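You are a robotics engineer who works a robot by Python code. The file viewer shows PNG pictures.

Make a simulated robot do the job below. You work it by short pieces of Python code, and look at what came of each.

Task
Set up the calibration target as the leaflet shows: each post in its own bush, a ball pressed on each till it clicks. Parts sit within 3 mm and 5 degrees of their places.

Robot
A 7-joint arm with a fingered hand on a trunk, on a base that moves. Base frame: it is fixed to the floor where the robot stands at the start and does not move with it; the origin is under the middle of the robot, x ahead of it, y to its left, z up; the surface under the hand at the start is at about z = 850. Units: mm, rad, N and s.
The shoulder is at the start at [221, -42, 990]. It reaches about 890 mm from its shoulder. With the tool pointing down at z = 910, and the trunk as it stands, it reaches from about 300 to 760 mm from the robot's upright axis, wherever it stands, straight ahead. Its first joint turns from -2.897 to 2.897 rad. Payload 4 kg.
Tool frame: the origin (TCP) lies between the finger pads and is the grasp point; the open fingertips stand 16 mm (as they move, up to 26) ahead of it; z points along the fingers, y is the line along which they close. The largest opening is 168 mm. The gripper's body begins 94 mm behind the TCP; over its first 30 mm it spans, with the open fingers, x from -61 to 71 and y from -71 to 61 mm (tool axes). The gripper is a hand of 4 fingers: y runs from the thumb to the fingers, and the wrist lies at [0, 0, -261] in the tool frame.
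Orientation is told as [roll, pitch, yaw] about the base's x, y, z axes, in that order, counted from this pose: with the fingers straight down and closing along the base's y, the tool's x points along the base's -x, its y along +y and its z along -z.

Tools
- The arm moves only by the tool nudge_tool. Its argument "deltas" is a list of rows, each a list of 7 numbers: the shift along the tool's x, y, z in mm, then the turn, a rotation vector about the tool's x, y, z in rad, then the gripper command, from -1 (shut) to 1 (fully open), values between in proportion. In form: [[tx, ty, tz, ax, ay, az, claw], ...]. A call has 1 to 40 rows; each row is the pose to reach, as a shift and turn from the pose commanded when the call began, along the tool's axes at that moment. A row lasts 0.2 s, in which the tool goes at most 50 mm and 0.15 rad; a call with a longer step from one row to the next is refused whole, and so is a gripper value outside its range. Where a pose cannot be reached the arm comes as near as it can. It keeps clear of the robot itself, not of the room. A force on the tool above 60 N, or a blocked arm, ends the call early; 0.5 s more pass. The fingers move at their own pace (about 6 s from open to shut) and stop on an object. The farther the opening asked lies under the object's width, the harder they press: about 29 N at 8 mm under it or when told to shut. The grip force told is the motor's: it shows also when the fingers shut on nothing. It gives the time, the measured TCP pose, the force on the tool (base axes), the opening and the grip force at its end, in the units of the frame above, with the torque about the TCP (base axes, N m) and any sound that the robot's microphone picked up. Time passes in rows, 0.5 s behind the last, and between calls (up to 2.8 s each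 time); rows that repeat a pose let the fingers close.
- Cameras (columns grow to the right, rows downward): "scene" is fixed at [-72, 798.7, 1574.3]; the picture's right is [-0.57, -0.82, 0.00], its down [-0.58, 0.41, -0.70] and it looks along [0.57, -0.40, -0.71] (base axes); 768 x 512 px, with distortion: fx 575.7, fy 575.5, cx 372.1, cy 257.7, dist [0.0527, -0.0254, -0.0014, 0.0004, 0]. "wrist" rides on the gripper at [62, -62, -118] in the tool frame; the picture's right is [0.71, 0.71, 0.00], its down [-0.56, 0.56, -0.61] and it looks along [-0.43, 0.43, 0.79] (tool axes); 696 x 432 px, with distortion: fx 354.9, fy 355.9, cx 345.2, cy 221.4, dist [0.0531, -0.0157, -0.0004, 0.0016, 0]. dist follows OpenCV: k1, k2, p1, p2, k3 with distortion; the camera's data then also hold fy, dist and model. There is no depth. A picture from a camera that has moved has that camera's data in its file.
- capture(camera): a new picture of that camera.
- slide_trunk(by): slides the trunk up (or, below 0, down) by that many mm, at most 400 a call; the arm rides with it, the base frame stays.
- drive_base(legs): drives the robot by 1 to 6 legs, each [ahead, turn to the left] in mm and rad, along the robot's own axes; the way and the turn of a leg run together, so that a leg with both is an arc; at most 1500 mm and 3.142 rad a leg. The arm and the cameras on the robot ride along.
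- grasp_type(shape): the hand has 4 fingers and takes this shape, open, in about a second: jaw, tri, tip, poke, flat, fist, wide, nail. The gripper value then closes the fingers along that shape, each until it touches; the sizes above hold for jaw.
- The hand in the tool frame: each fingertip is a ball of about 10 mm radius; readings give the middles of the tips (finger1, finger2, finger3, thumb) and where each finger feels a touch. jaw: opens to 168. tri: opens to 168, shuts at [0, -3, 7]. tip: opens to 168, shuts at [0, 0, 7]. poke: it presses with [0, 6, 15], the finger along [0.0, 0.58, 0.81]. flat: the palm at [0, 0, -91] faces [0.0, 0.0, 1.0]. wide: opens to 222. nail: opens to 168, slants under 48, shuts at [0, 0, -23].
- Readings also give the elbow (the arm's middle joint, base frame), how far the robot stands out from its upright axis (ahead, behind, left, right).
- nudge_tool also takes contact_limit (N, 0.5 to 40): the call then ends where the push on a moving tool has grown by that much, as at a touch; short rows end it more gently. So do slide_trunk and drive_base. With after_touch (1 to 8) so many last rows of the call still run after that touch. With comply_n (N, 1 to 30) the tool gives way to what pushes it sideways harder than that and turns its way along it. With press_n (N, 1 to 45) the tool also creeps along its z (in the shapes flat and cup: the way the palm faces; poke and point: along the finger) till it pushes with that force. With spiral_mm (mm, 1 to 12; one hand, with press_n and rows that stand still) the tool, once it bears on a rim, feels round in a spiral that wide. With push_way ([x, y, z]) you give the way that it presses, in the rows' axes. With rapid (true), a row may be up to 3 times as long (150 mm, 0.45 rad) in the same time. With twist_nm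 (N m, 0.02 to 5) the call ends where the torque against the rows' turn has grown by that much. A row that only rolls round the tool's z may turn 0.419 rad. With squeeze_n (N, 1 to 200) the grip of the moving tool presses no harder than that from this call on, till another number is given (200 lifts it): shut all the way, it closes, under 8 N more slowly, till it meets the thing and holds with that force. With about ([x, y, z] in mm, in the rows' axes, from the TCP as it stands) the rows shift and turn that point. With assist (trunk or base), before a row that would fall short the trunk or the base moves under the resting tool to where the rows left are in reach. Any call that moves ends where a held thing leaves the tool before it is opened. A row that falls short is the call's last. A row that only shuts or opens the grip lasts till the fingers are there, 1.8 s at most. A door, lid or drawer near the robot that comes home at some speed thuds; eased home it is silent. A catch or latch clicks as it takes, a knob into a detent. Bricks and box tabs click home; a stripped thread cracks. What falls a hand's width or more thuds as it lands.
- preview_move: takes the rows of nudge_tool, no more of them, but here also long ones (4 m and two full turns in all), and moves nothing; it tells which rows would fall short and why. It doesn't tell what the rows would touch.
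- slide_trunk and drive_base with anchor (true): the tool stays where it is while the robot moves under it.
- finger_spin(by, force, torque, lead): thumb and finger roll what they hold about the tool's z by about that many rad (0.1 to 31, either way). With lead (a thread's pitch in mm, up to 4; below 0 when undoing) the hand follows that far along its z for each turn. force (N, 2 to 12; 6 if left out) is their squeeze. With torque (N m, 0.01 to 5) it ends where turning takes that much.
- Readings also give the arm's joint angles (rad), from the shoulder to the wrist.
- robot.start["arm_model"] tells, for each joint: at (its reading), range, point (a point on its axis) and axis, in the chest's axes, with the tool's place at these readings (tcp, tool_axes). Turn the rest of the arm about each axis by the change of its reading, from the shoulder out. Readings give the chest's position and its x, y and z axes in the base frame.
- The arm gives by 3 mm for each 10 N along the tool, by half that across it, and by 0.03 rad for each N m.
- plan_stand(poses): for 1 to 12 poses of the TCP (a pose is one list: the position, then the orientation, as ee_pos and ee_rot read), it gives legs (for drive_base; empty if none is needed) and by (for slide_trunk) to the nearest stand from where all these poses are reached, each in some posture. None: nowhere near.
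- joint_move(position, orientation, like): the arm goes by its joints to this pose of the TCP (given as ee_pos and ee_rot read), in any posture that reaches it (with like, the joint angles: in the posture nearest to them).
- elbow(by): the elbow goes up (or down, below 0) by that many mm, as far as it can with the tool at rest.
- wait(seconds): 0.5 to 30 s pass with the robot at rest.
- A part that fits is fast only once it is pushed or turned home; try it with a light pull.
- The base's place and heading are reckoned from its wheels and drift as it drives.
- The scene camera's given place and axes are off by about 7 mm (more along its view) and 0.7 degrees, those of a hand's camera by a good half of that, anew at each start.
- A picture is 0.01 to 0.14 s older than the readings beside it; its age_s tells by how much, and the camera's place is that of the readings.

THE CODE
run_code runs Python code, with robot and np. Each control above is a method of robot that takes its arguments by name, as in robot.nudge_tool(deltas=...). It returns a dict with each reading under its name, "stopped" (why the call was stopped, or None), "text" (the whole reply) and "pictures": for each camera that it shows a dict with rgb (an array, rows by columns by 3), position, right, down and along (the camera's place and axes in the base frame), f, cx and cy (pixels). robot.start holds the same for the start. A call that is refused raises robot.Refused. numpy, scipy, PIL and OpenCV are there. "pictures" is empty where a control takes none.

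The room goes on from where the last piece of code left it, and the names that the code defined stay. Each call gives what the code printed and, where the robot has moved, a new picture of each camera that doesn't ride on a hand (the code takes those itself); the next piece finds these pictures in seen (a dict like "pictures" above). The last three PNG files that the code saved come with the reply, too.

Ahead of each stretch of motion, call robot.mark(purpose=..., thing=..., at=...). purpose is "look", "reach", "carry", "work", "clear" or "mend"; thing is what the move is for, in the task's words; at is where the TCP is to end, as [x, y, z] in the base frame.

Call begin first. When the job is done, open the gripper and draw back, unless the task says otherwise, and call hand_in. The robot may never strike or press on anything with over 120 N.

Request:
begin()

```text
The code runs in /workdir/runs/start0.
clock: 0.0
ee_pos: [471.5, 78.1, 1110.0]
ee_rot: [0.0, 0.0, -0.002]
force: [0.3, -0.9, -0.7]
wrist_torque: [-0.01, 0.03, -0.01]
width: 168.1
finger_force: 0.0
shape: jaw
fingertips: [[92.7, 0.7, 6.8], [-0.1, 92.8, 6.9], [-92.6, -0.3, 6.8], [-0.1, -93.1, 7.9]]
joint angles: [0.257, -0.572, -0.143, 1.714, -0.515, 1.571, -0.74]
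elbow: [218.8, -43.4, 1334.3]
trunk travel left (down, up): [-554.0, 36.0]
robot x, y, heading: [2.5, 0.6, -0.001]
stands out: [575.0, 255.0, 267.0, 267.0]
chest position: [0.6, -0.6, 1069.7]
chest axes: [[1.0, 0.0, 0.0], [0.0, 1.0, -0.0001], [0.0, 0.0001, 1.0]]
at 0 s; pictures: scene
```

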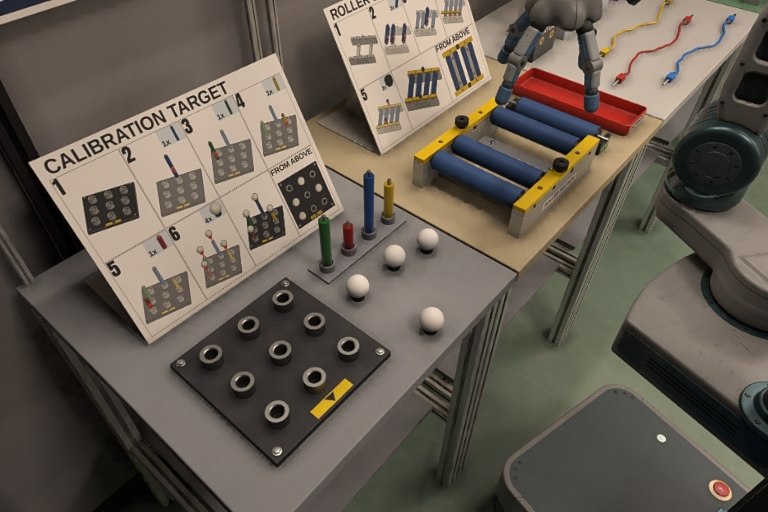

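```python
import cv2, json
from PIL import Image
print({k:(v if k not in('pictures','text') else None) for k,v in robot.start.items()})
s=robot.capture(camera="scene")
w=robot.capture(camera="wrist")
S=s['pictures']['scene']; W=w['pictures']['wrist']
print({k:v for k,v in S.items() if k!='rgb'})
print({k:v for k,v in W.items() if k!='rgb'})
Image.fromarray(W['rgb']).save('w.png')
Image.fromarray(S['rgb'][40:360,20:360]).resize((1360,1280),Image.LANCZOS).save('leaf.png')
Image.fromarray(S['rgb'][150:480,160:480]).resize((1280,1320),Image.LANCZOS).save('parts.png')
```

```text
{'stopped': None, 'text': None, 'clock': 0.0, 'ee_pos': [471.5, 78.1, 1110.0], 'ee_rot': [0.0, 0.0, -0.002], 'force': [0.3, -0.9, -0.7], 'wrist_torque': [-0.01, 0.03, -0.01], 'width': 168.1, 'finger_force': 0.0, 'shape': 'jaw', 'fingertips': [[92.7, 0.7, 6.8], [-0.1, 92.8, 6.9], [-92.6, -0.3, 6.8], [-0.1, -93.1, 7.9]], 'joint angles': [0.257, -0.572, -0.143, 1.714, -0.515, 1.571, -0.74], 'elbow': [218.8, -43.4, 1334.3], 'trunk travel left (down, up)': [-554.0, 36.0], 'robot x, y, heading': [2.5, 0.6, -0.001], 'stands out': [575.0, 255.0, 267.0, 267.0], 'chest position': [0.6, -0.6, 1069.7], 'chest axes': [[1.0, 0.0, 0.0], [0.0, 1.0, -0.0001], [0.0, 0.0001, 1.0]], 'pictures': None, 'arm_model': {'at': [0.25674, -0.57317, -0.14259, 1.71339, -0.51417, 1.5708, -0.74002], 'range': [[-2.86234, 2.86234], [-2.35619, 2.35619], [-1.46608, 2.05949], [0.03491, 2.56563], [-1.46608, 1.46608], [-2.00713, 2.00713], [-3.00197, 3.00197]], 'point': [[60.0, 0.0, -159.7], [220.5, -42.2, -79.7], [220.5, -42.2, 0.1], [218.9, -42.8, 264.8], [419.9, 23.1, 300.7], [470.4, 78.4, 300.7], [470.4, 78.4, 230.7]], 'axis': [[0.0, 0.0001, -1.0], [0.0, 0.0001, -1.0], [-0.3112, 0.9503, 0.0], [-0.3112, 0.9503, 0.0], [0.0, 0.0001, -1.0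], [-0.7384, 0.6743, 0.0], [0.0001, 0.0001, -1.0]], 'slides': [False, False, False, False, False, False, False], 'tcp': [470.4, 78.4, 40.0], 'tool_axes': [[-1.0, 0.0001, -0.0001], [0.0001, 1.0, 0.0001], [0.0001, 0.0001, -1.0]]}}
{'position': array([ -72. ,  798.7, 1574.3]), 'right': array([-0.5722, -0.8201,  0.    ]), 'down': array([-0.585 ,  0.4082, -0.7009]), 'along': array([ 0.5748, -0.4011, -0.7133]), 'f': 575.7, 'cx': 372.1, 'cy': 257.7, 'fy': 575.5, 'dist': array([ 0.0527, -0.0254, -0.0014,  0.0004,  0.    ]), 'model': 'radial', 'age_s': 0.087}
{'position': array([ 408.9,   16.8, 1227.9]), 'right': array([-0.7069,  0.7073, -0.    ]), 'down': array([0.5582, 0.558 , 0.614 ]), 'along': array([ 0.4343,  0.4341, -0.7893]), 'f': 354.9, 'cx': 345.2, 'cy': 221.4, 'fy': 355.9, 'dist': array([ 0.0531, -0.0157, -0.0004,  0.0016,  0.    ]), 'model': 'radial', 'age_s': 0.039}
at 0 s; pictures: w.png, leaf.png, parts.png
```

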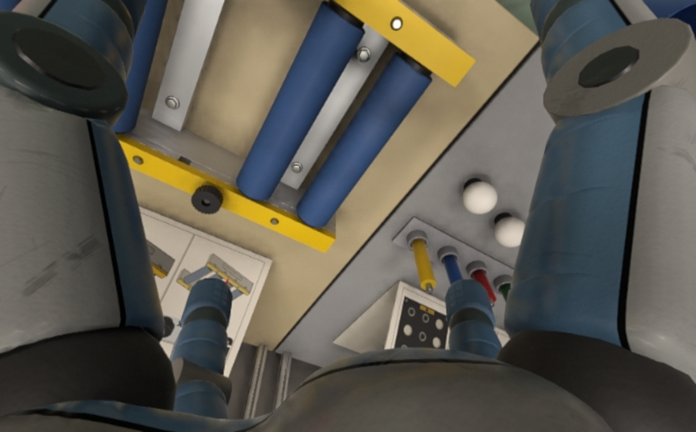

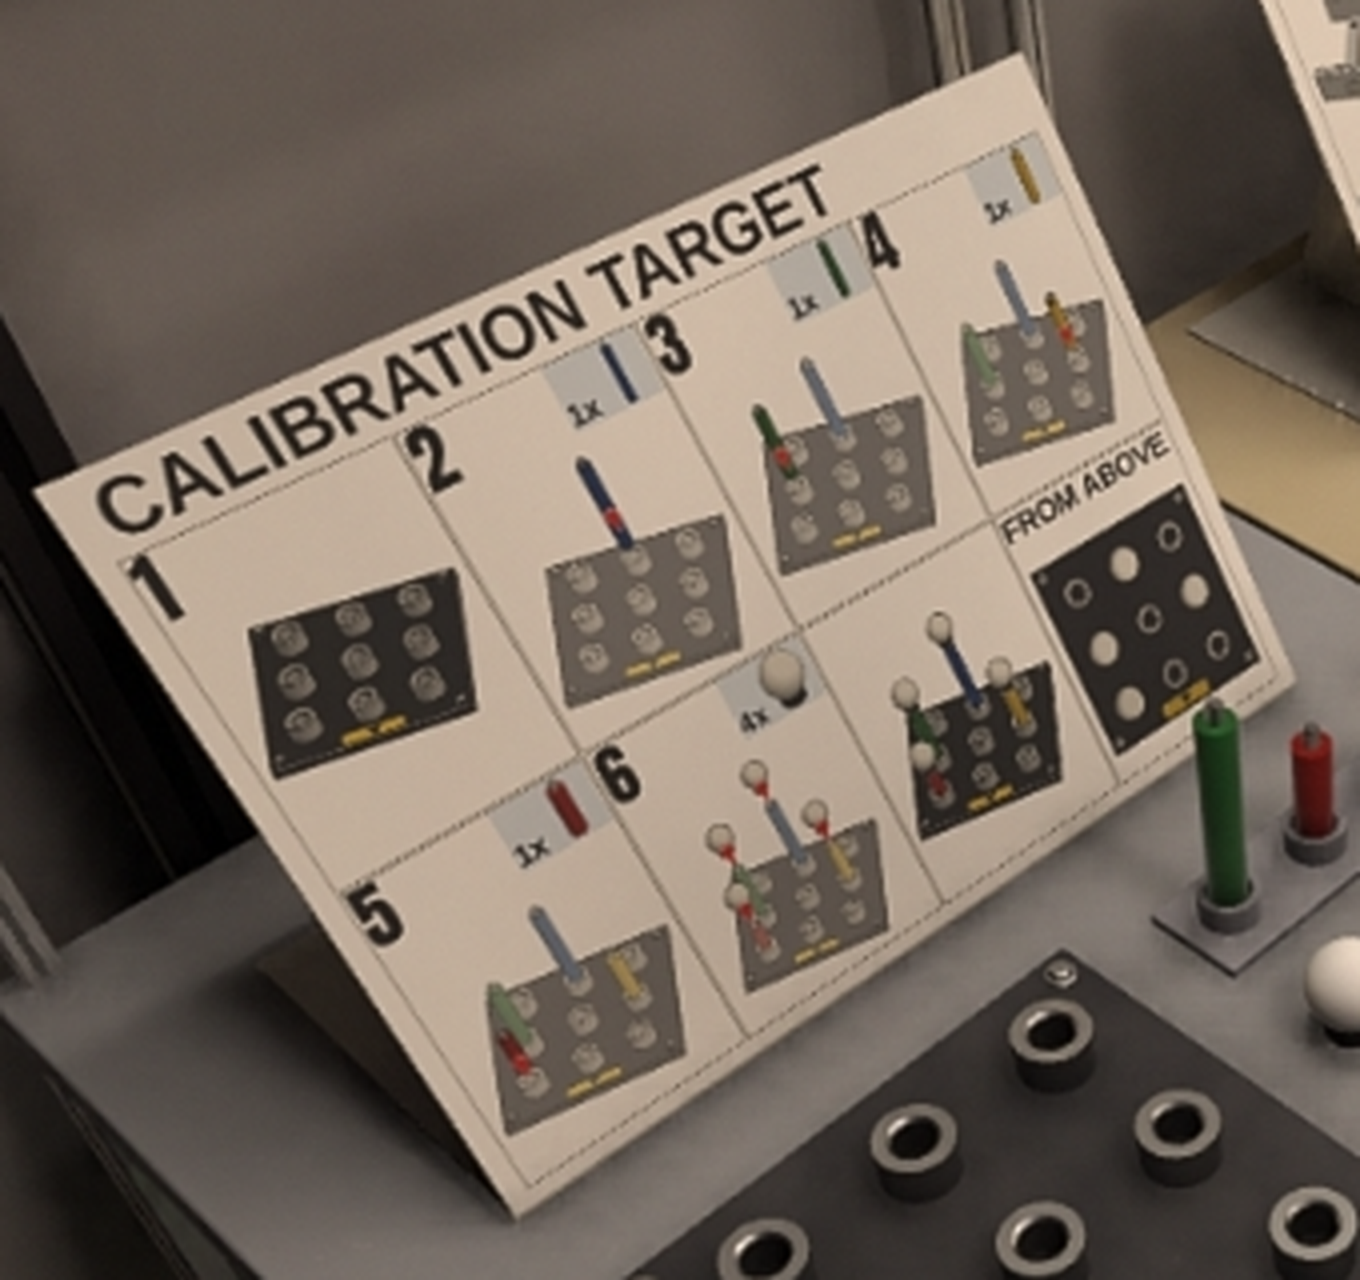

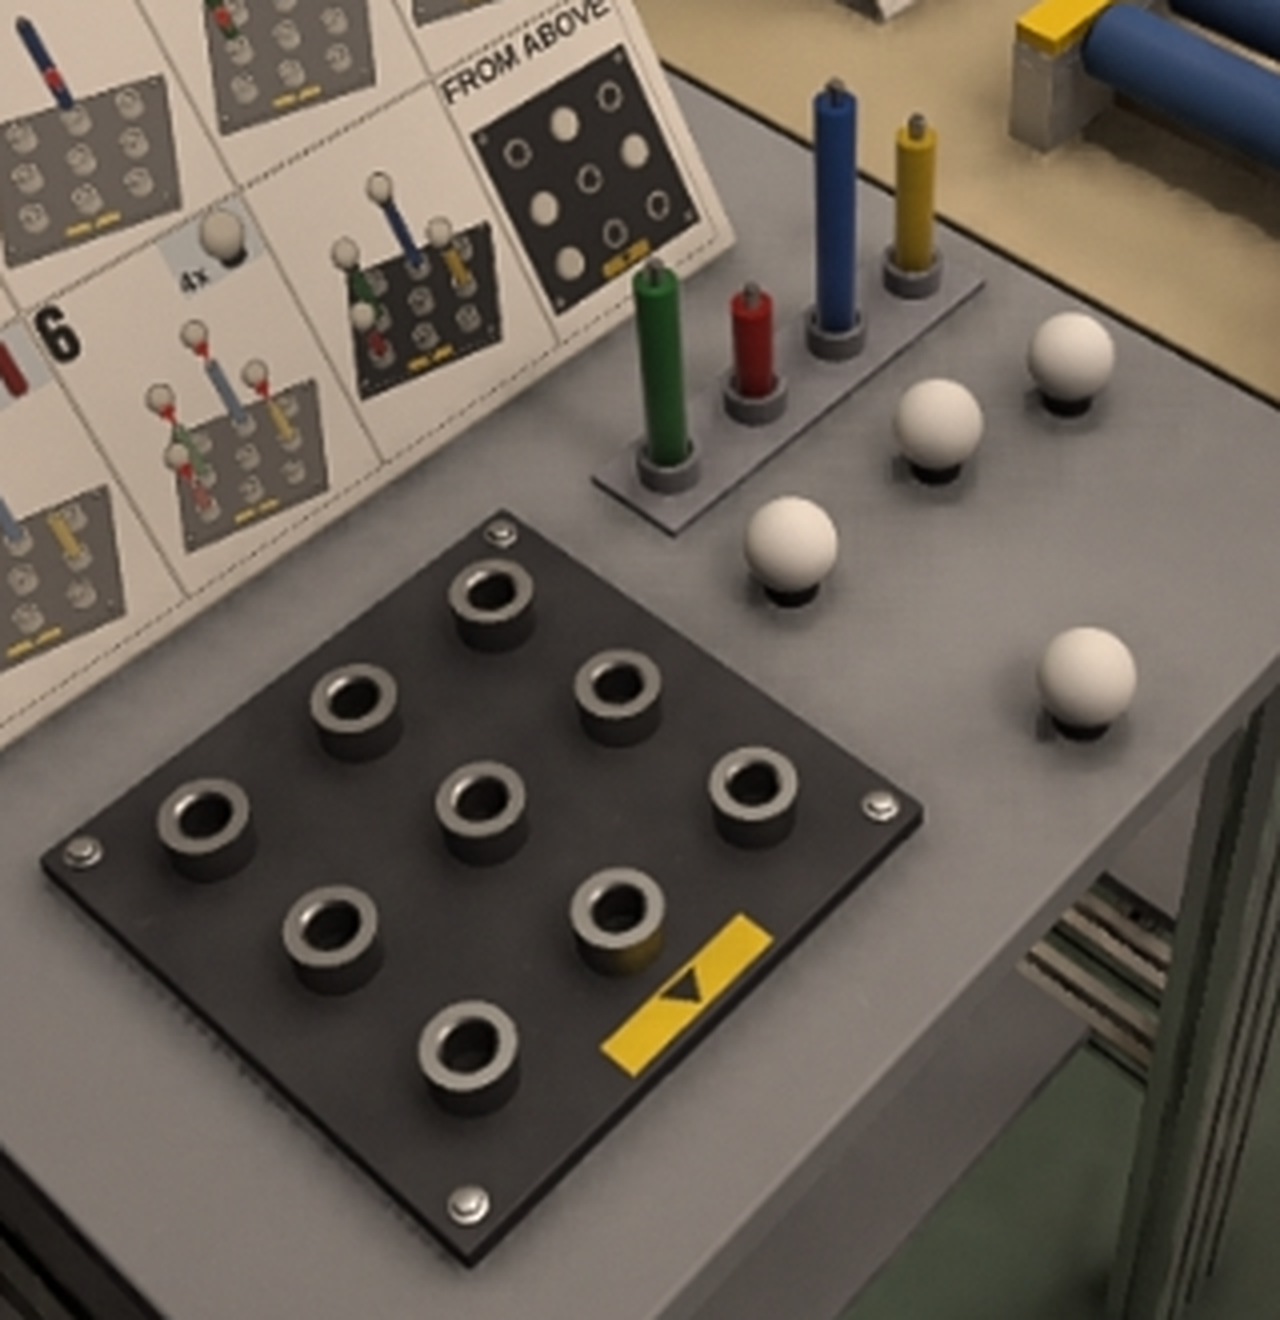

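```python
def avg(cam,n=10):
    ims=[];P=None
    for i in range(n):
        P=robot.capture(camera=cam)['pictures'][cam]; ims.append(P['rgb'].astype(np.float32))
    P=dict(P); P['rgb']=np.clip(np.mean(ims,0)+.5,0,255).astype(np.uint8); return P
def K(P): return np.array([[P['f'],0,P['cx']],[0,P['fy'],P['cy']],[0,0,1.]])
def Rm(P): return np.array([P['right'],P['down'],P['along']],float)
def ray(P,uv):
    n=cv2.undistortPoints(np.array([[uv]],float),K(P),np.array(P['dist'],float))[0,0]
    d=Rm(P).T@np.array([n[0],n[1],1.]); return d/np.linalg.norm(d)
def onz(P,uv,z):
    d=ray(P,uv); o=np.array(P['position'],float); return o+d*(z-o[2])/d[2]
def proj(P,X):
    X=np.atleast_2d(np.array(X,float)); c=(X-P['position'])@Rm(P).T
    return cv2.projectPoints(c,np.zeros(3),np.zeros(3),K(P),np.array(P['dist'],float))[0].reshape(-1,2)
def tri(obs):
    A=np.zeros((3,3));b=np.zeros(3)
    for P,uv in obs:
        d=ray(P,uv);M=np.eye(3)-np.outer(d,d);A+=M;b+=M@P['position']
    X=np.linalg.solve(A,b)
    return X,[np.round(proj(P,X)[0]-uv,1) for P,uv in obs]
def crop(P,x0,y0,x1,y1,sc,name,grid=10,pts=None):
    im=np.array(Image.fromarray(P['rgb'][y0:y1,x0:x1]).resize(((x1-x0)*sc,(y1-y0)*sc),Image.BICUBIC))
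    if grid:
        for x in range((x0//grid+1)*grid,x1,grid):
            X=int((x-x0+.5)*sc); cv2.line(im,(X,0),(X,8),(0,255,255),1); cv2.putText(im,str(x),(X-12,20),0,0.4,(0,255,255),1)
        for y in range((y0//grid+1)*grid,y1,grid):
            Y=int((y-y0+.5)*sc); cv2.line(im,(0,Y),(8,Y),(0,255,255),1); cv2.putText(im,str(y),(10,Y+4),0,0.4,(0,255,255),1)
    if pts is not None:
        for p in pts: cv2.circle(im,(int((p[0]-x0+.5)*sc),int((p[1]-y0+.5)*sc)),1,(255,0,255),-1)
    Image.fromarray(im).save(name)
S=avg('scene',12);W0=avg('wrist',8)
print(robot.capture(camera='scene')['text'])
src=np.float32([[20+35/4,40+487/4],[20+1022/4,40+53/4],[20+1296/4,40+682/4],[20+517/4,40+1218/4]])-.5
H=cv2.getPerspectiveTransform(src,np.float32([[0,0],[1600,0],[1600,1100],[0,1100]]))
Image.fromarray(cv2.warpPerspective(S['rgb'],H,(1600,1100),flags=cv2.INTER_CUBIC)).save('leaf.png')
crop(S,300,160,460,345,7,'a.png')
crop(W0,380,160,540,360,6,'b.png')
```

```text
taken
at 0 s; pictures: leaf.png, a.png, b.png
```

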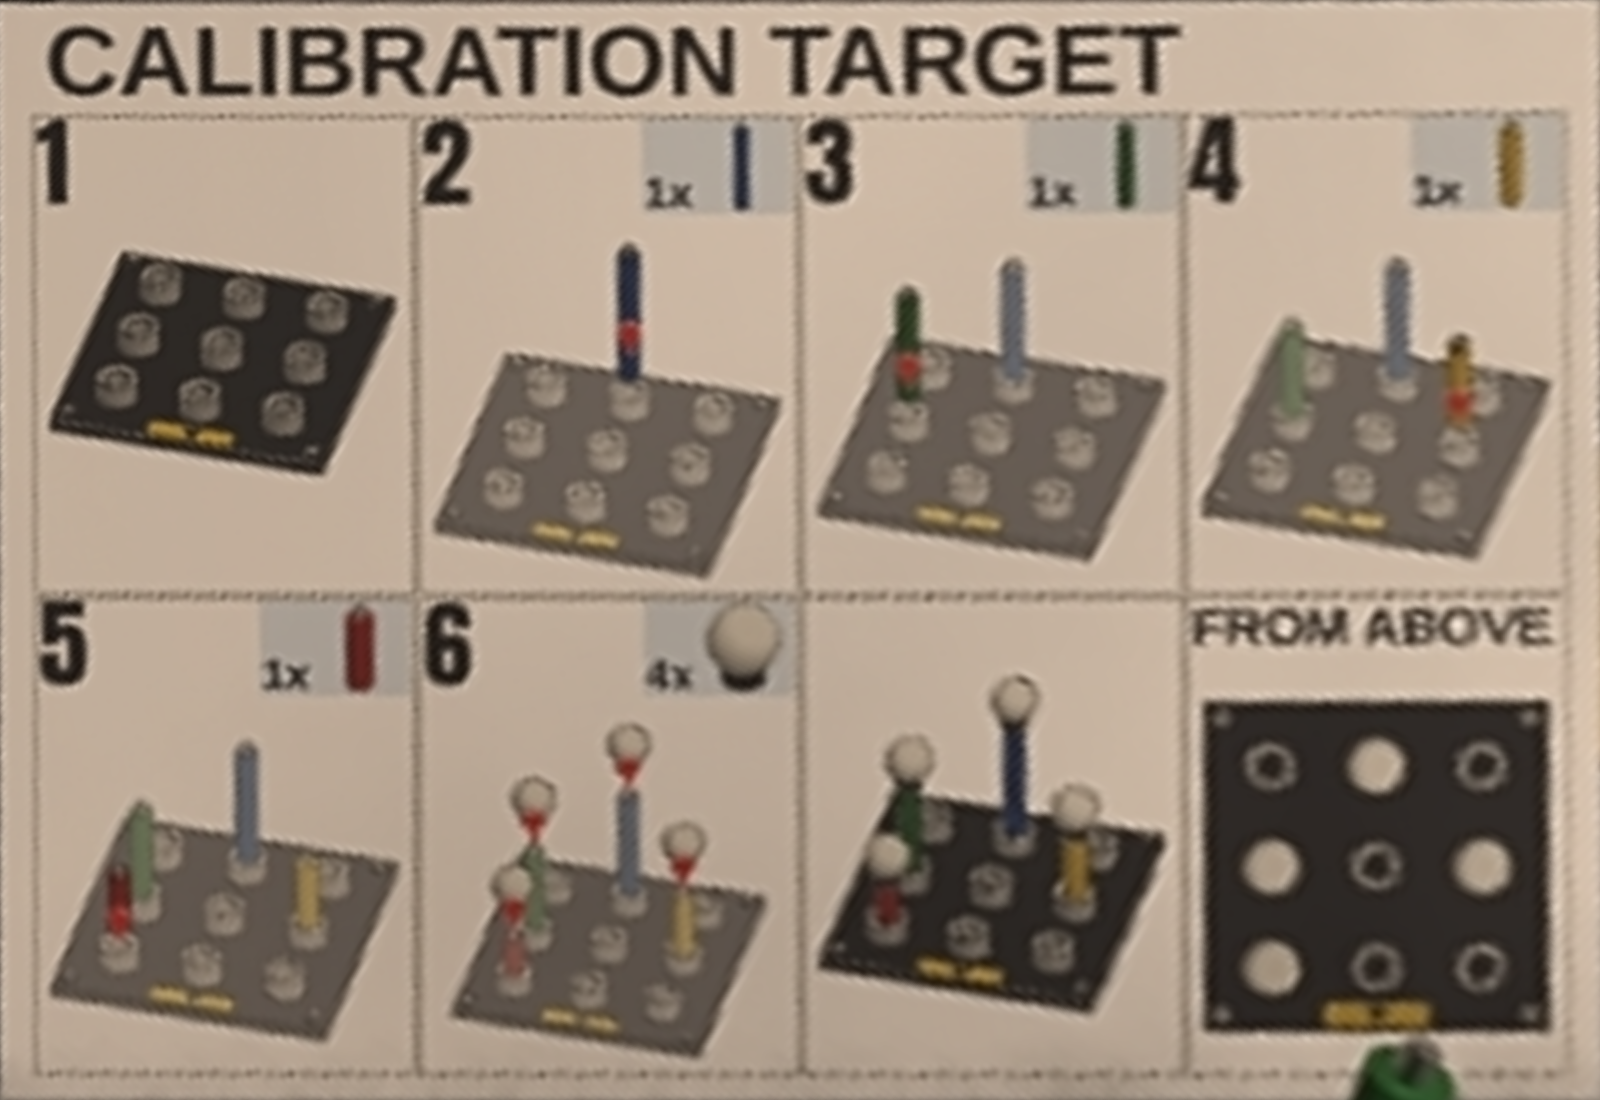

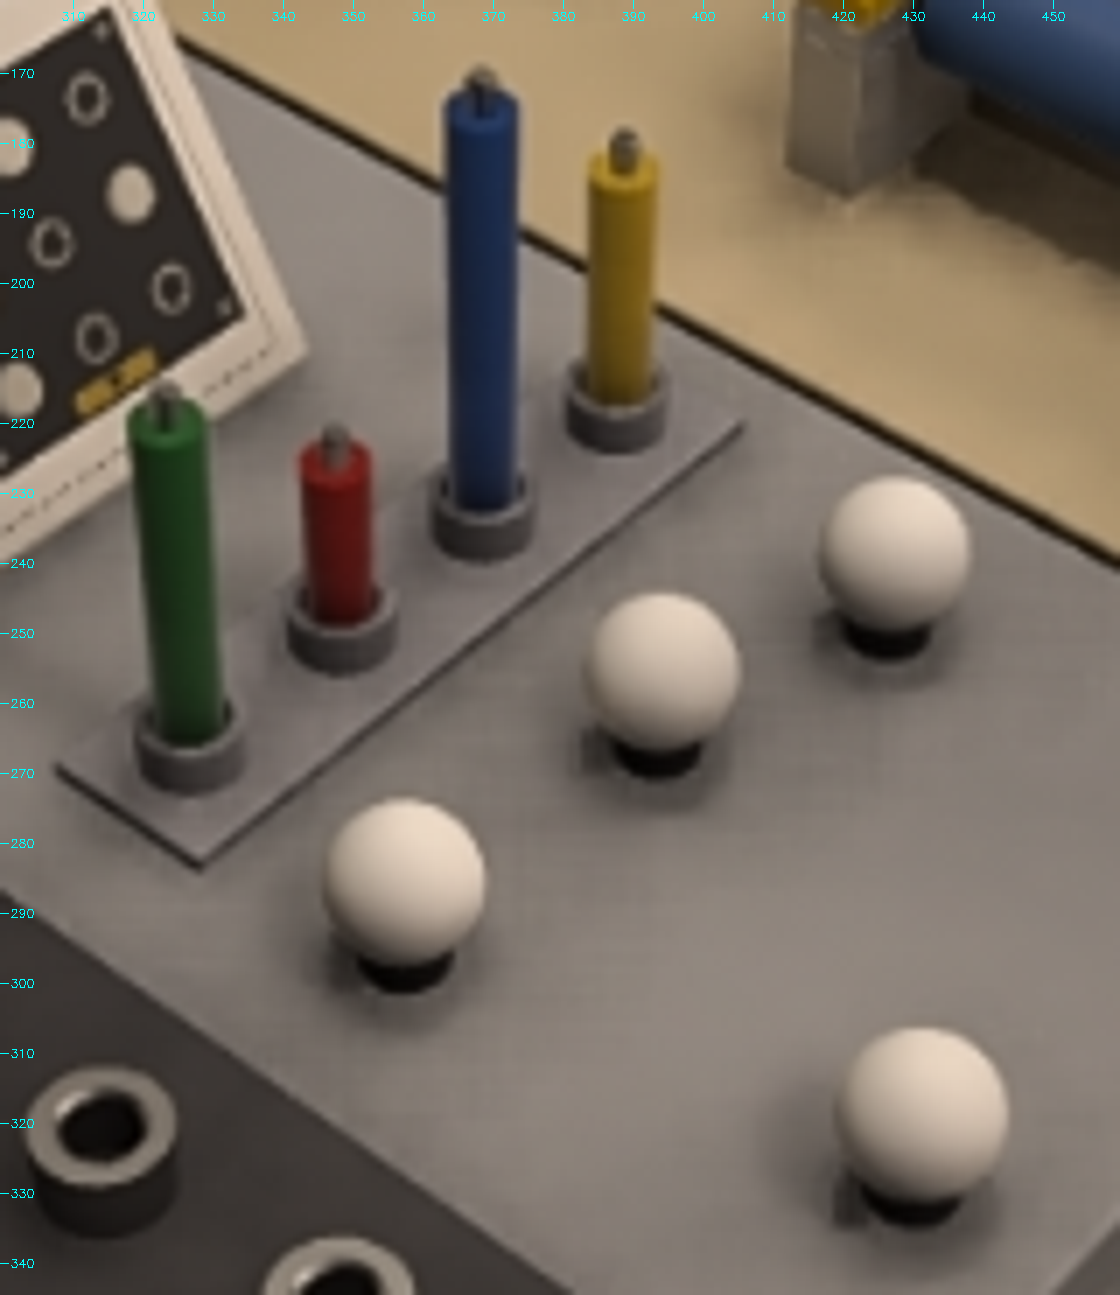

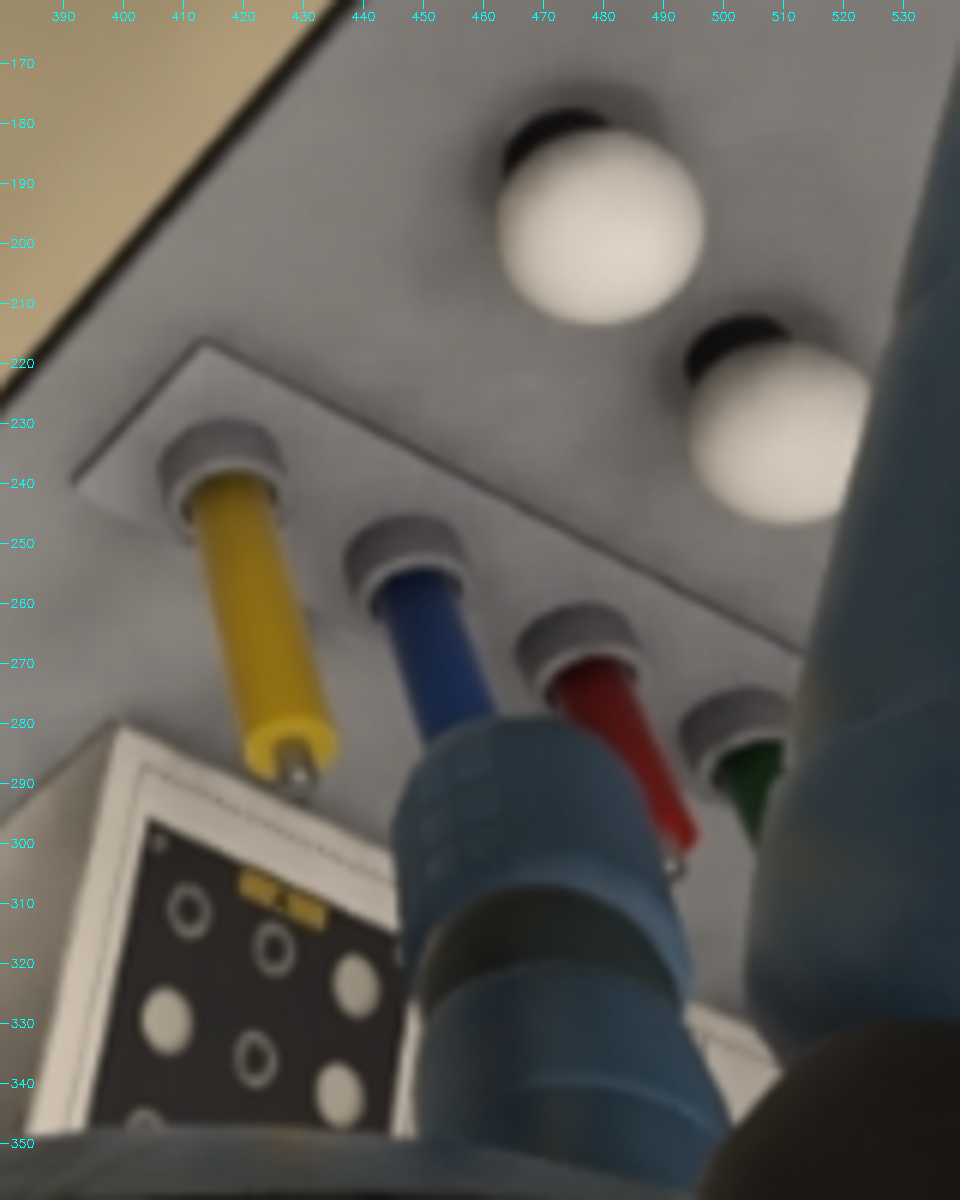

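```python
a=lambda x,y:(300+x/7-.5,160+y/7-.5)
b=lambda x,y:(380+x/6-.5,160+y/6-.5)
for n,p,q in [('ball1',a(895,553),b(601,227)),('ball2',a(662,671),b(790,431)),('ytop',a(623,168),b(291,750)),('rackc',a(745,424),b(205,343)),('leafc',a(308,352),b(120,726))]:
    print(n,tri([(S,p),(W0,q)]))
c=lambda x,y:(160+x/4-.5,150+y/4-.5)
bush={'BR':c(490,591),'BM':c(353,697),'BL':c(202,816),'MR':c(617,683),'MM':c(480,799),'ML':c(329,925),'FR':c(753,783),'FM':c(617,907),'FL':c(467,1045)}
for k,v in bush.items(): print(k,onz(S,v,876).round(1))
for k,v in {'b1':a(895,553),'b2':a(662,671),'b3':a(404,881),'b4':a(922,1113)}.items(): print(k,onz(S,v,874).round(1))
for k,v in {'g':a(189,725),'r':a(342,605),'b':a(482,495),'y':a(616,390)}.items(): print(k,onz(S,v,865).round(1))
for v in [(149,344),(343.5,210),(517,274),(295,511),(17,288)]: print(v,onz(S,v,850).round(1))
for v in [c(43,860),c(503,510),c(922,805),c(470,1255)]: print(v,onz(S,v,858).round(1))
crop(S,165,270,395,470,6,'a.png')
crop(S,470,0,640,130,7,'b.png')
```

```text
ball1 (array([468.38373718, 299.68994063, 876.7747955 ]), [array([1.9, 1.5]), array([-1.5,  3.4])])
ball2 (array([468.47439161, 372.48832275, 876.96042846]), [array([1.7, 1.5]), array([-1.3,  2.8])])
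ytop (array([568.48922699, 314.09385177, 940.06986361]), [array([1.2, 1.5]), array([-1.1,  2.7])])
rackc (array([549.75744981, 284.27693665, 852.42330437]), [array([1.5, 1.5]), array([-1.1,  2.7])])
leafc (array([641.08698661, 365.15208749, 853.11034682]), [array([1.1, 1.4]), array([-0.8,  2.1])])
BR [500.3 574.1 876. ]
BM [483.3 642.4 876. ]
BL [465.2 711.6 876. ]
MR [431.5 556.6 876. ]
MM [413.9 625.4 876. ]
ML [396.9 694.2 876. ]
FR [362.4 539.5 876. ]
FM [345.3 608.  876. ]
FL [327.8 676.8 876. ]
b1 [475.5 297.9 874. ]
b2 [475.4 370.8 874. ]
b3 [454.4 460.9 874. ]
b4 [332.1 405.4 874. ]
g [533.6 471.2 865. ]
r [547.4 417.5 865. ]
b [560.7 365.4 865. ]
y [574.1 312.9 865. ]
(149, 344) [554.8 776.8 850. ]
(343.5, 210) [648.3 363.  850. ]
(517, 274) [337.7 210.6 850. ]
(295, 511) [208.9 717.8 850. ]
(17, 288) [789.3 913.2 850. ]
(170.25, 364.5) [494.3 764.6 858. ]
(285.25, 277.0) [551.6 542.2 858. ]
(390.0, 350.75) [328.8 486.2 858. ]
(277.0, 463.25) [271.2 708.3 858. ]
at 0 s; pictures: a.png, b.png
```

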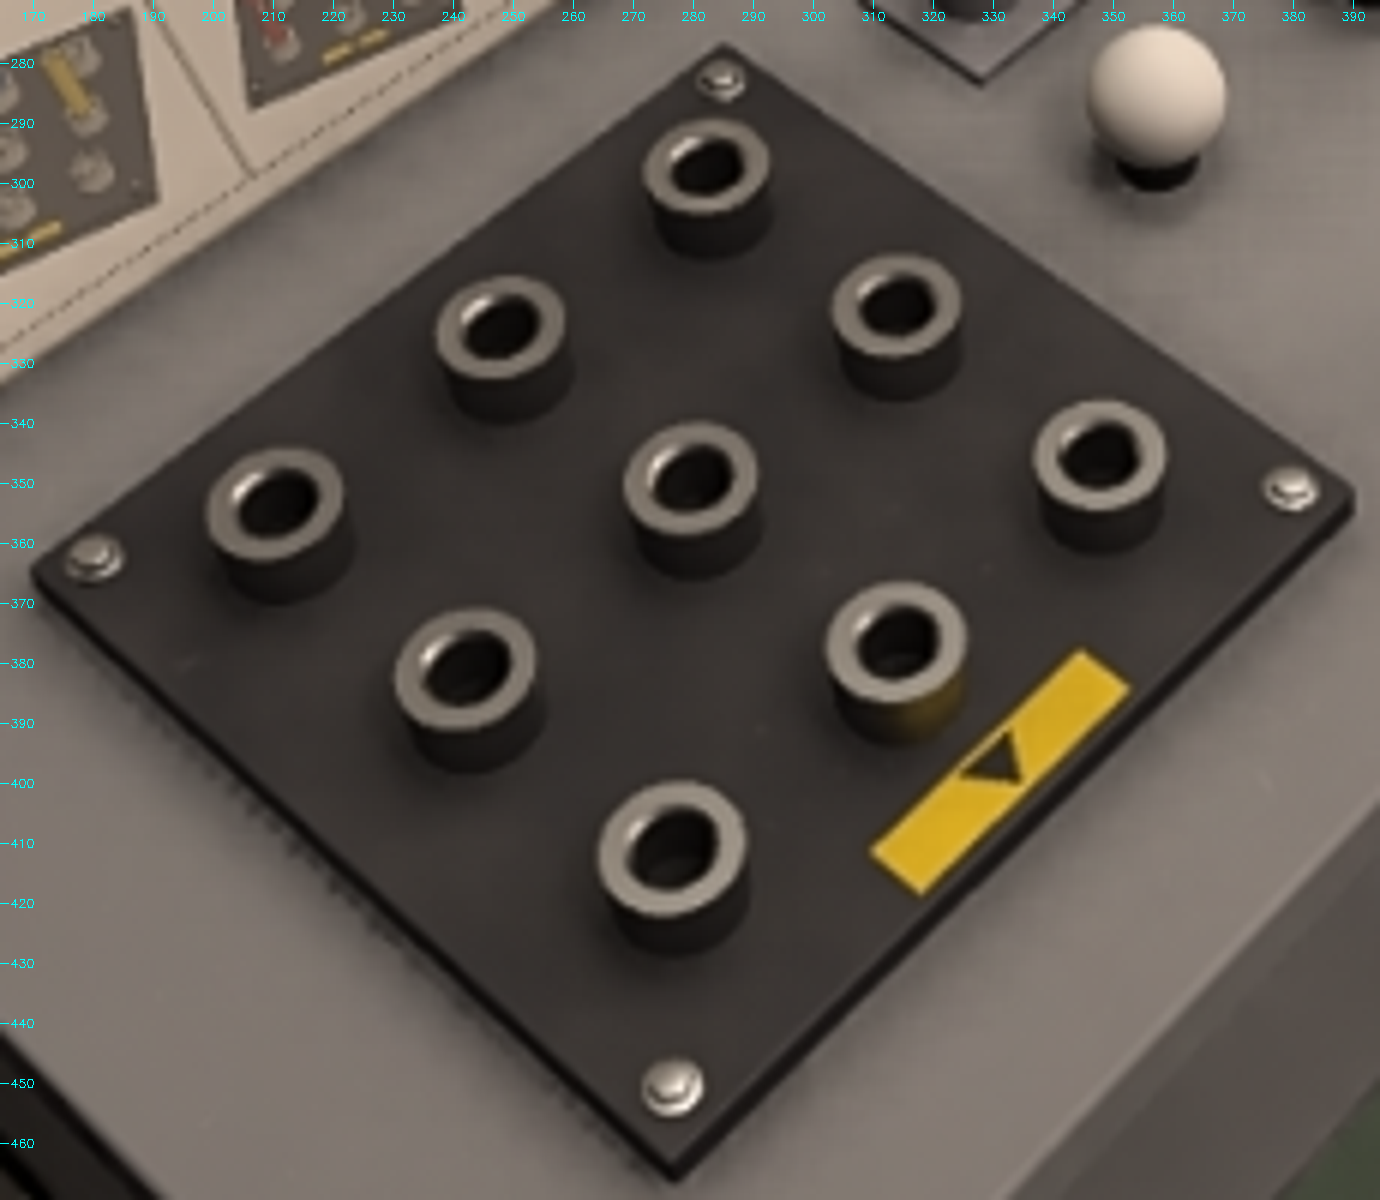

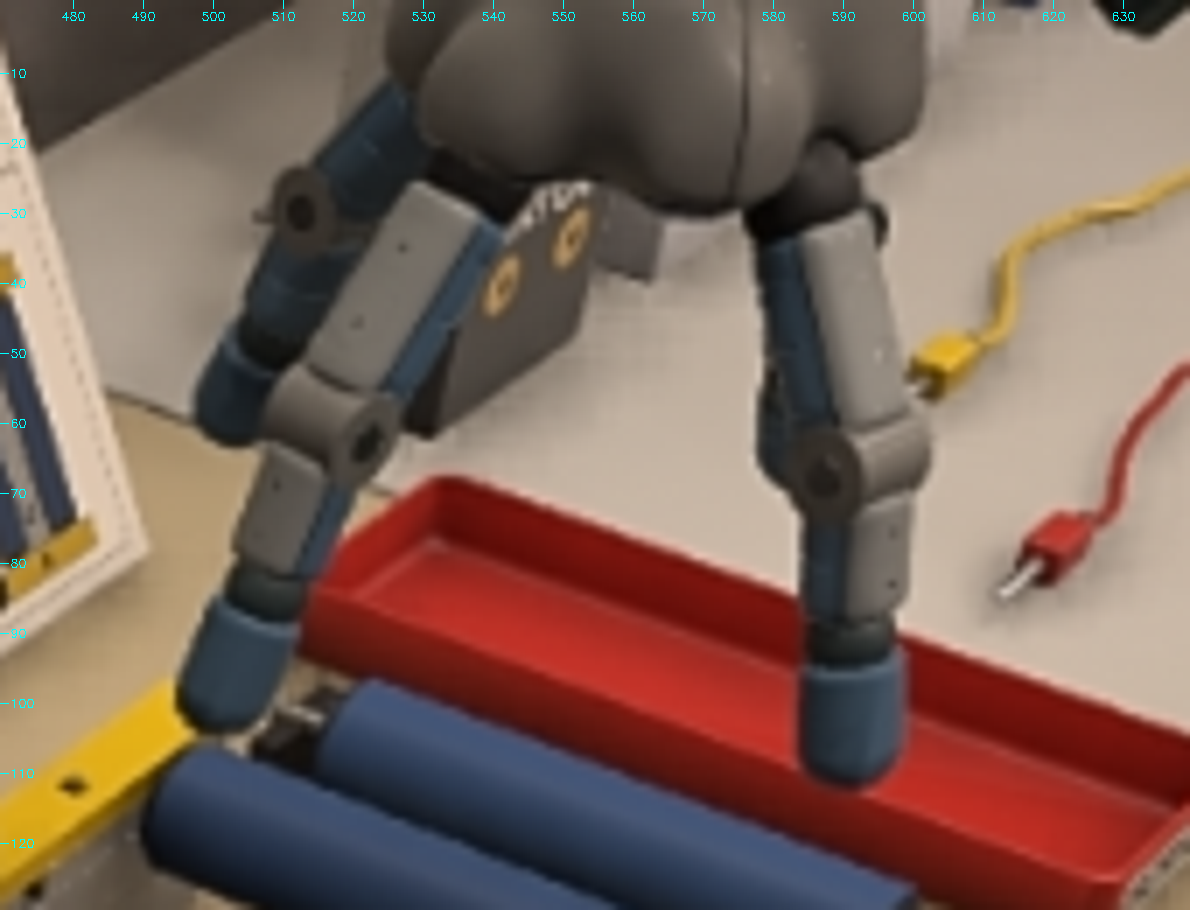

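```python
for yaw in [-0.54,0,0.25,1.03]:
    poses=[[557,366,990,0,0,yaw],[557,366,1080,0,0,yaw],[570,313,930,0,0,yaw],[480,644,990,0,0,yaw],[480,644,1090,0,0,yaw],[393,696,960,0,0,yaw],[393,696,1060,0,0,yaw],[324,678,910,0,0,yaw],[328,406,880,0,0,yaw],[470,299,880,0,0,yaw]]
    print(yaw,robot.plan_stand(poses=poses)['text'])
# base outline, legs
for v in [(447,487),(556,345),(640,238)]: print('leg',onz(S,v,0).round())
for z in (250,300,350):
    print(z,[onz(S,v,z).round()[:2].tolist() for v in [(503,478),(512,455),(603,388),(625,386),(700,435),(765,490)]])
print([onz(S,v,850).round()[:2].tolist() for v in [(519,270),(661,119),(757,14)]])
crop(S,400,150,768,512,3,'a.png',grid=20)
```

```text
-0.54 legs: [[0.0, -1.571], [-375.0, 0.0], [0.0, 1.571]]
by: 0.0
0 legs: [[0.0, -1.571], [-375.0, 0.0], [0.0, 1.571]]
by: 0.0
0.25 legs: [[0.0, -1.571], [-375.0, 0.0], [0.0, 1.571]]
by: 0.0
1.03 legs: [[0.0, -1.571], [-375.0, 0.0], [0.0, 1.571]]
by: 0.0
leg [356. 250.   0.]
leg [ 514. -354.    0.]
leg [  683. -1010.     0.]
250 [[230.0, 216.0], [259.0, 159.0], [257.0, -167.0], [228.0, -219.0], [38.0, -254.0], [-124.0, -253.0]]
300 [[219.0, 238.0], [246.0, 183.0], [244.0, -131.0], [217.0, -181.0], [34.0, -215.0], [-122.0, -214.0]]
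350 [[207.0, 260.0], [234.0, 207.0], [232.0, -94.0], [206.0, -142.0], [30.0, -175.0], [-120.0, -174.0]]
[[343.0, 201.0], [498.0, -397.0], [684.0, -1088.0]]
at 0 s; pictures: scene, a.png
```

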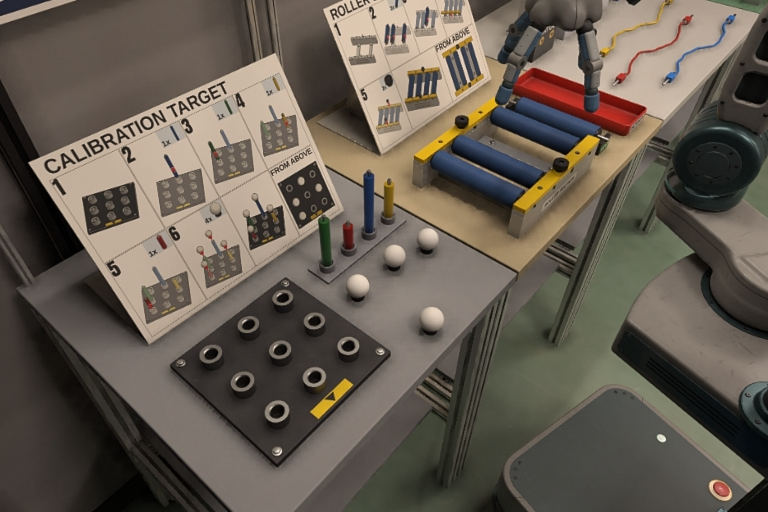

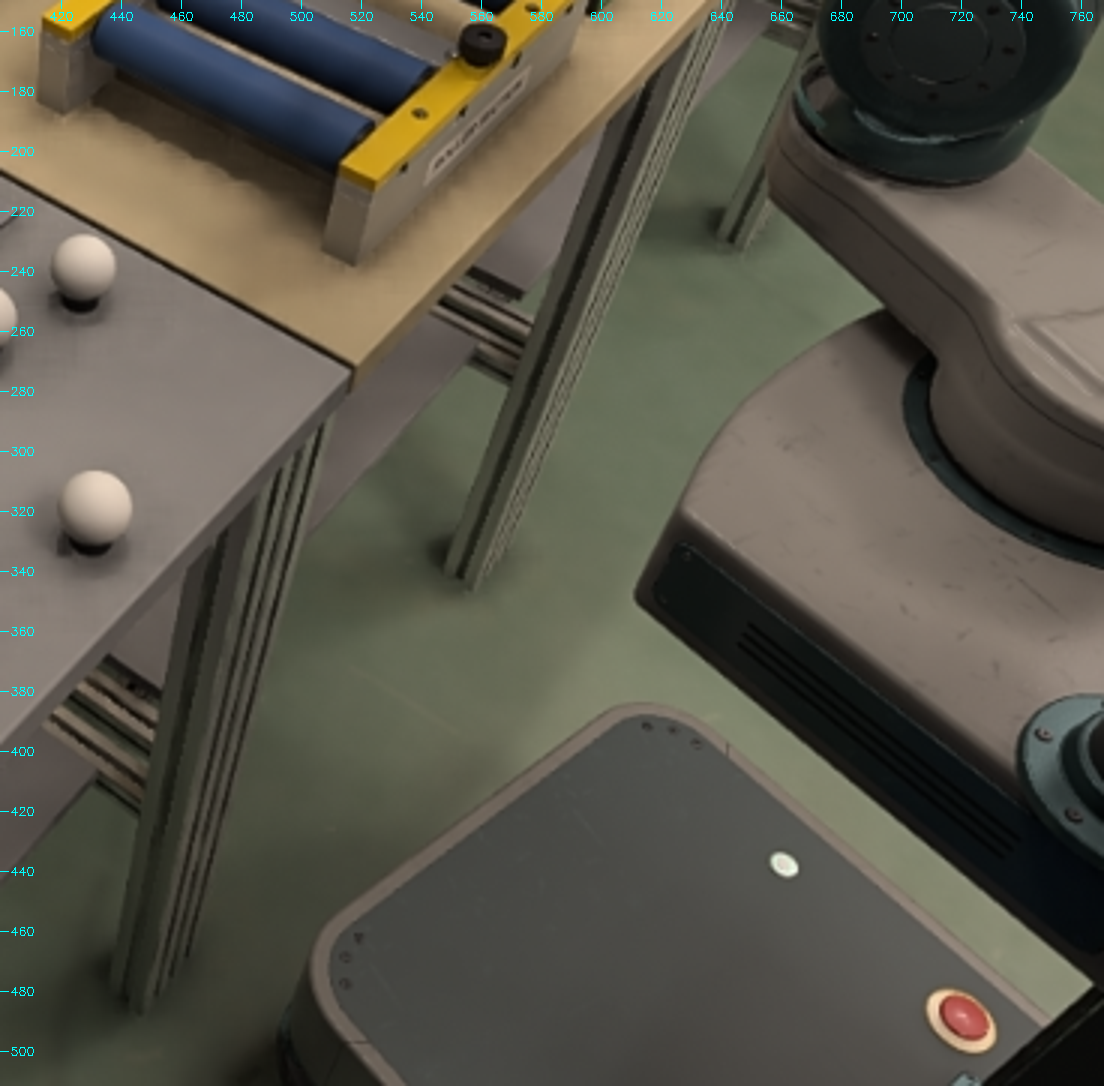

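```python
for z in (750,800,850,900): print(z,proj(S,[60,0,z]).round(),[onz(S,v,z).round()[:2].tolist() for v in [(627,320),(650,283),(690,255),(738,410)]])
def vert(P,uv,xy):
    d=ray(P,uv);o=P['position'];t=((np.array(xy)-o[:2])@d[:2])/(d[:2]@d[:2]);return o+t*d
for k,v,t in [('g',a(189,725),a(166,420)),('r',a(342,605),a(335,460)),('b',a(482,495),a(481,105)),('y',a(616,390),a(623,168))]:
    B=onz(S,v,868);print(k,B.round(1),vert(S,t,B[:2]).round(1))
# leaflet top corners
n=np.array([np.cos(.222),np.sin(.222),0]);t=np.array([-n[1],n[0],0])
for bot,top in [((149,344),(28.5,161.5)),((343.5,210),(275,53))]:
    B=onz(S,bot,852);d=ray(S,top);o=S['position'];print(B.round(),(o+d*((B-o)@t)/(d@t)).round())
```

```text
750 [[717. 361.]] [[201.0, 50.0], [234.0, -60.0], [236.0, -187.0], [-12.0, 57.0]]
800 [[730. 343.]] [[184.0, 95.0], [215.0, -8.0], [218.0, -127.0], [-15.0, 102.0]]
850 [[744. 324.]] [[168.0, 140.0], [197.0, 45.0], [199.0, -67.0], [-19.0, 147.0]]
900 [[760. 304.]] [[151.0, 186.0], [178.0, 97.0], [180.0, -8.0], [-23.0, 192.0]]
g [531.1 472.6 868. ] [530.9 472.2 967.2]
r [544.8 419.1 868. ] [544.9 419.3 917.1]
b [558.1 367.3 868. ] [557.9 367.  992.8]
y [571.4 314.9 868. ] [571.2 314.7 942. ]
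[553. 777. 852.] [ 697.  809. 1118.]
[646. 364. 852.] [ 792.  397. 1115.]
at 0 s; pictures: none, as the robot has not moved
```

```python
robot.mark(purpose="reach",thing="blue post",at=[555,367,985])
r=robot.drive_base(legs=[[0,0.42]]);print(r['text'])
W1=avg('wrist',6)
r=robot.drive_base(legs=[[0,1.15],[260,0]],anchor=True);print(r['text'])
W2=avg('wrist',8);Image.fromarray(W2['rgb']).resize((1392,864),Image.BICUBIC).save('w.png')
```

```text
clock: 1.8
ee_pos: [398.9, 263.7, 1109.5]
ee_rot: [0.001, 0.0, 0.419]
force: [-0.3, 0.4, 0.1]
wrist_torque: [-0.01, -0.01, 0.03]
width: 168.1
finger_force: 0.0
shape: jaw
fingertips: [[92.7, 0.7, 6.8], [-0.1, 92.8, 6.9], [-92.6, -0.3, 6.8], [-0.1, -93.1, 7.9]]
joint angles: [0.257, -0.572, -0.143, 1.714, -0.513, 1.571, -0.74]
elbow: [218.4, 51.1, 1333.1]
trunk travel left (down, up): [-554.0, 36.0]
robot x, y, heading: [-0.3, 1.0, 0.418]
stands out: [575.0, 262.0, 267.0, 267.0]
chest position: [0.6, -0.6, 1069.7]
chest axes: [[0.9136, 0.4066, 0.0], [-0.4066, 0.9136, -0.0001], [0.0, 0.0002, 1.0]]
clock: 17.0
ee_pos: [396.4, 266.6, 1108.0]
ee_rot: [0.003, -0.002, 0.425]
force: [0.5, 0.1, 0.7]
wrist_torque: [0.03, 0.04, 0.01]
width: 168.1
finger_force: 0.1
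shape: jaw
fingertips: [[92.7, 0.7, 6.8], [-0.1, 92.8, 6.9], [-92.6, -0.3, 6.8], [-0.1, -93.1, 7.9]]
joint angles: [1.963, -0.143, -0.161, 1.733, -1.23, 1.566, -1.026]
elbow: [149.5, 259.4, 1334.9]
trunk travel left (down, up): [-554.0, 36.0]
robot x, y, heading: [4.1, 258.4, 1.557]
stands out: [255.0, 257.0, 267.0, 493.0]
chest position: [3.2, 260.6, 1068.9]
chest axes: [[0.0095, 1.0, 0.0001], [-1.0, 0.0095, 0.0], [0.0, -0.0001, 1.0]]
at 17 s; pictures: scene, w.png
```

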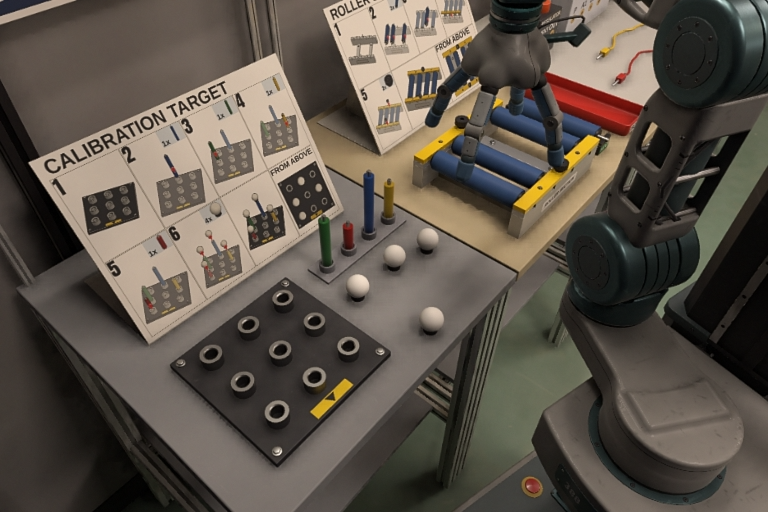

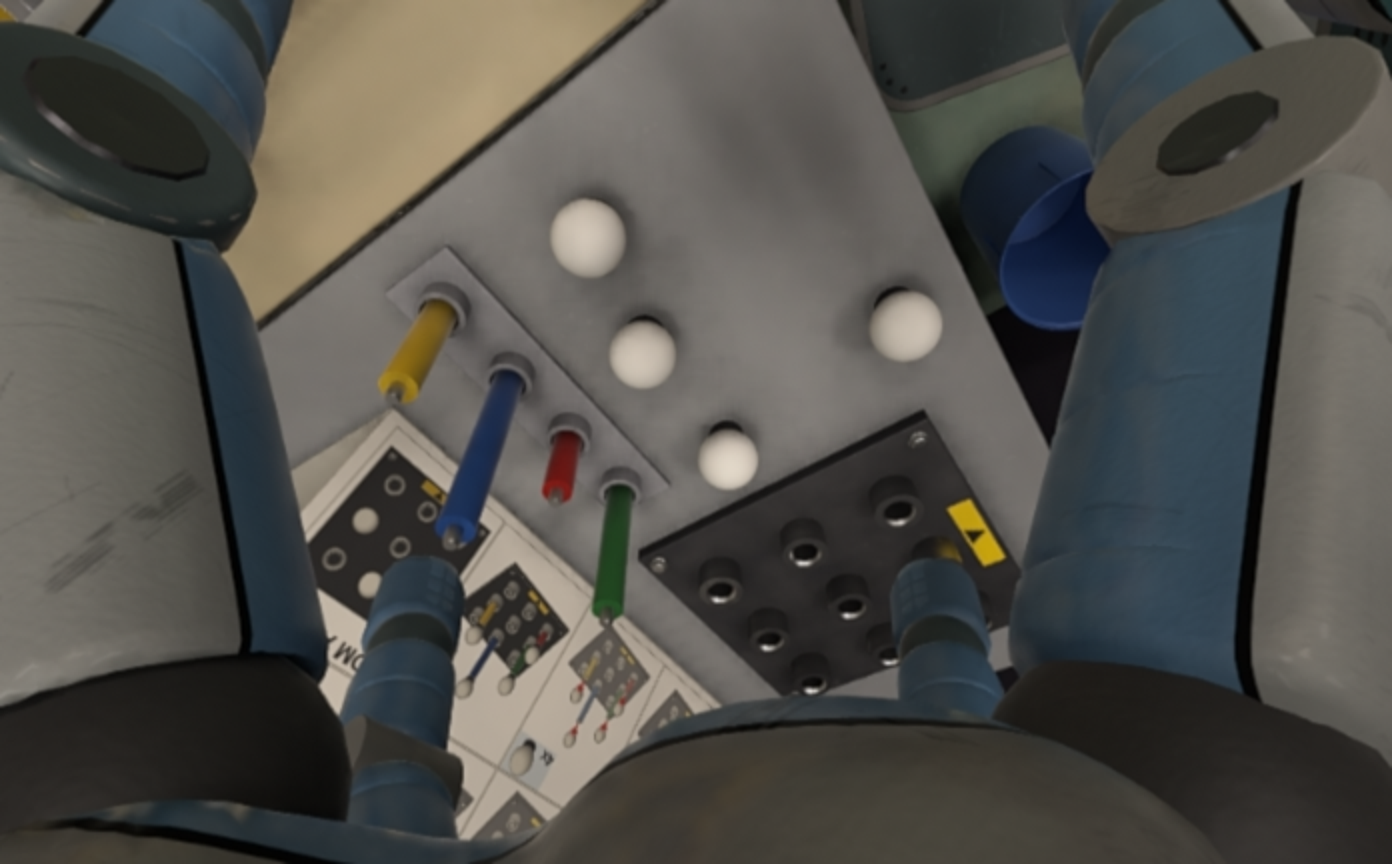

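```python
R2=r
S2=avg('scene',8)
Image.fromarray(np.vstack([W1['rgb'],W2['rgb']])).resize((1044,1296),Image.BICUBIC).save('w.png')
crop(W2,180,90,400,330,6,'a.png')
crop(W2,310,130,520,360,6,'b.png')
print(onz(W2,(515,95),0),onz(W2,(445,52),250))
```

```text
[-27.25431201 784.93783267   0.        ] [208.5980169  487.74775028 250.        ]
at 17 s; pictures: w.png, a.png, b.png
```

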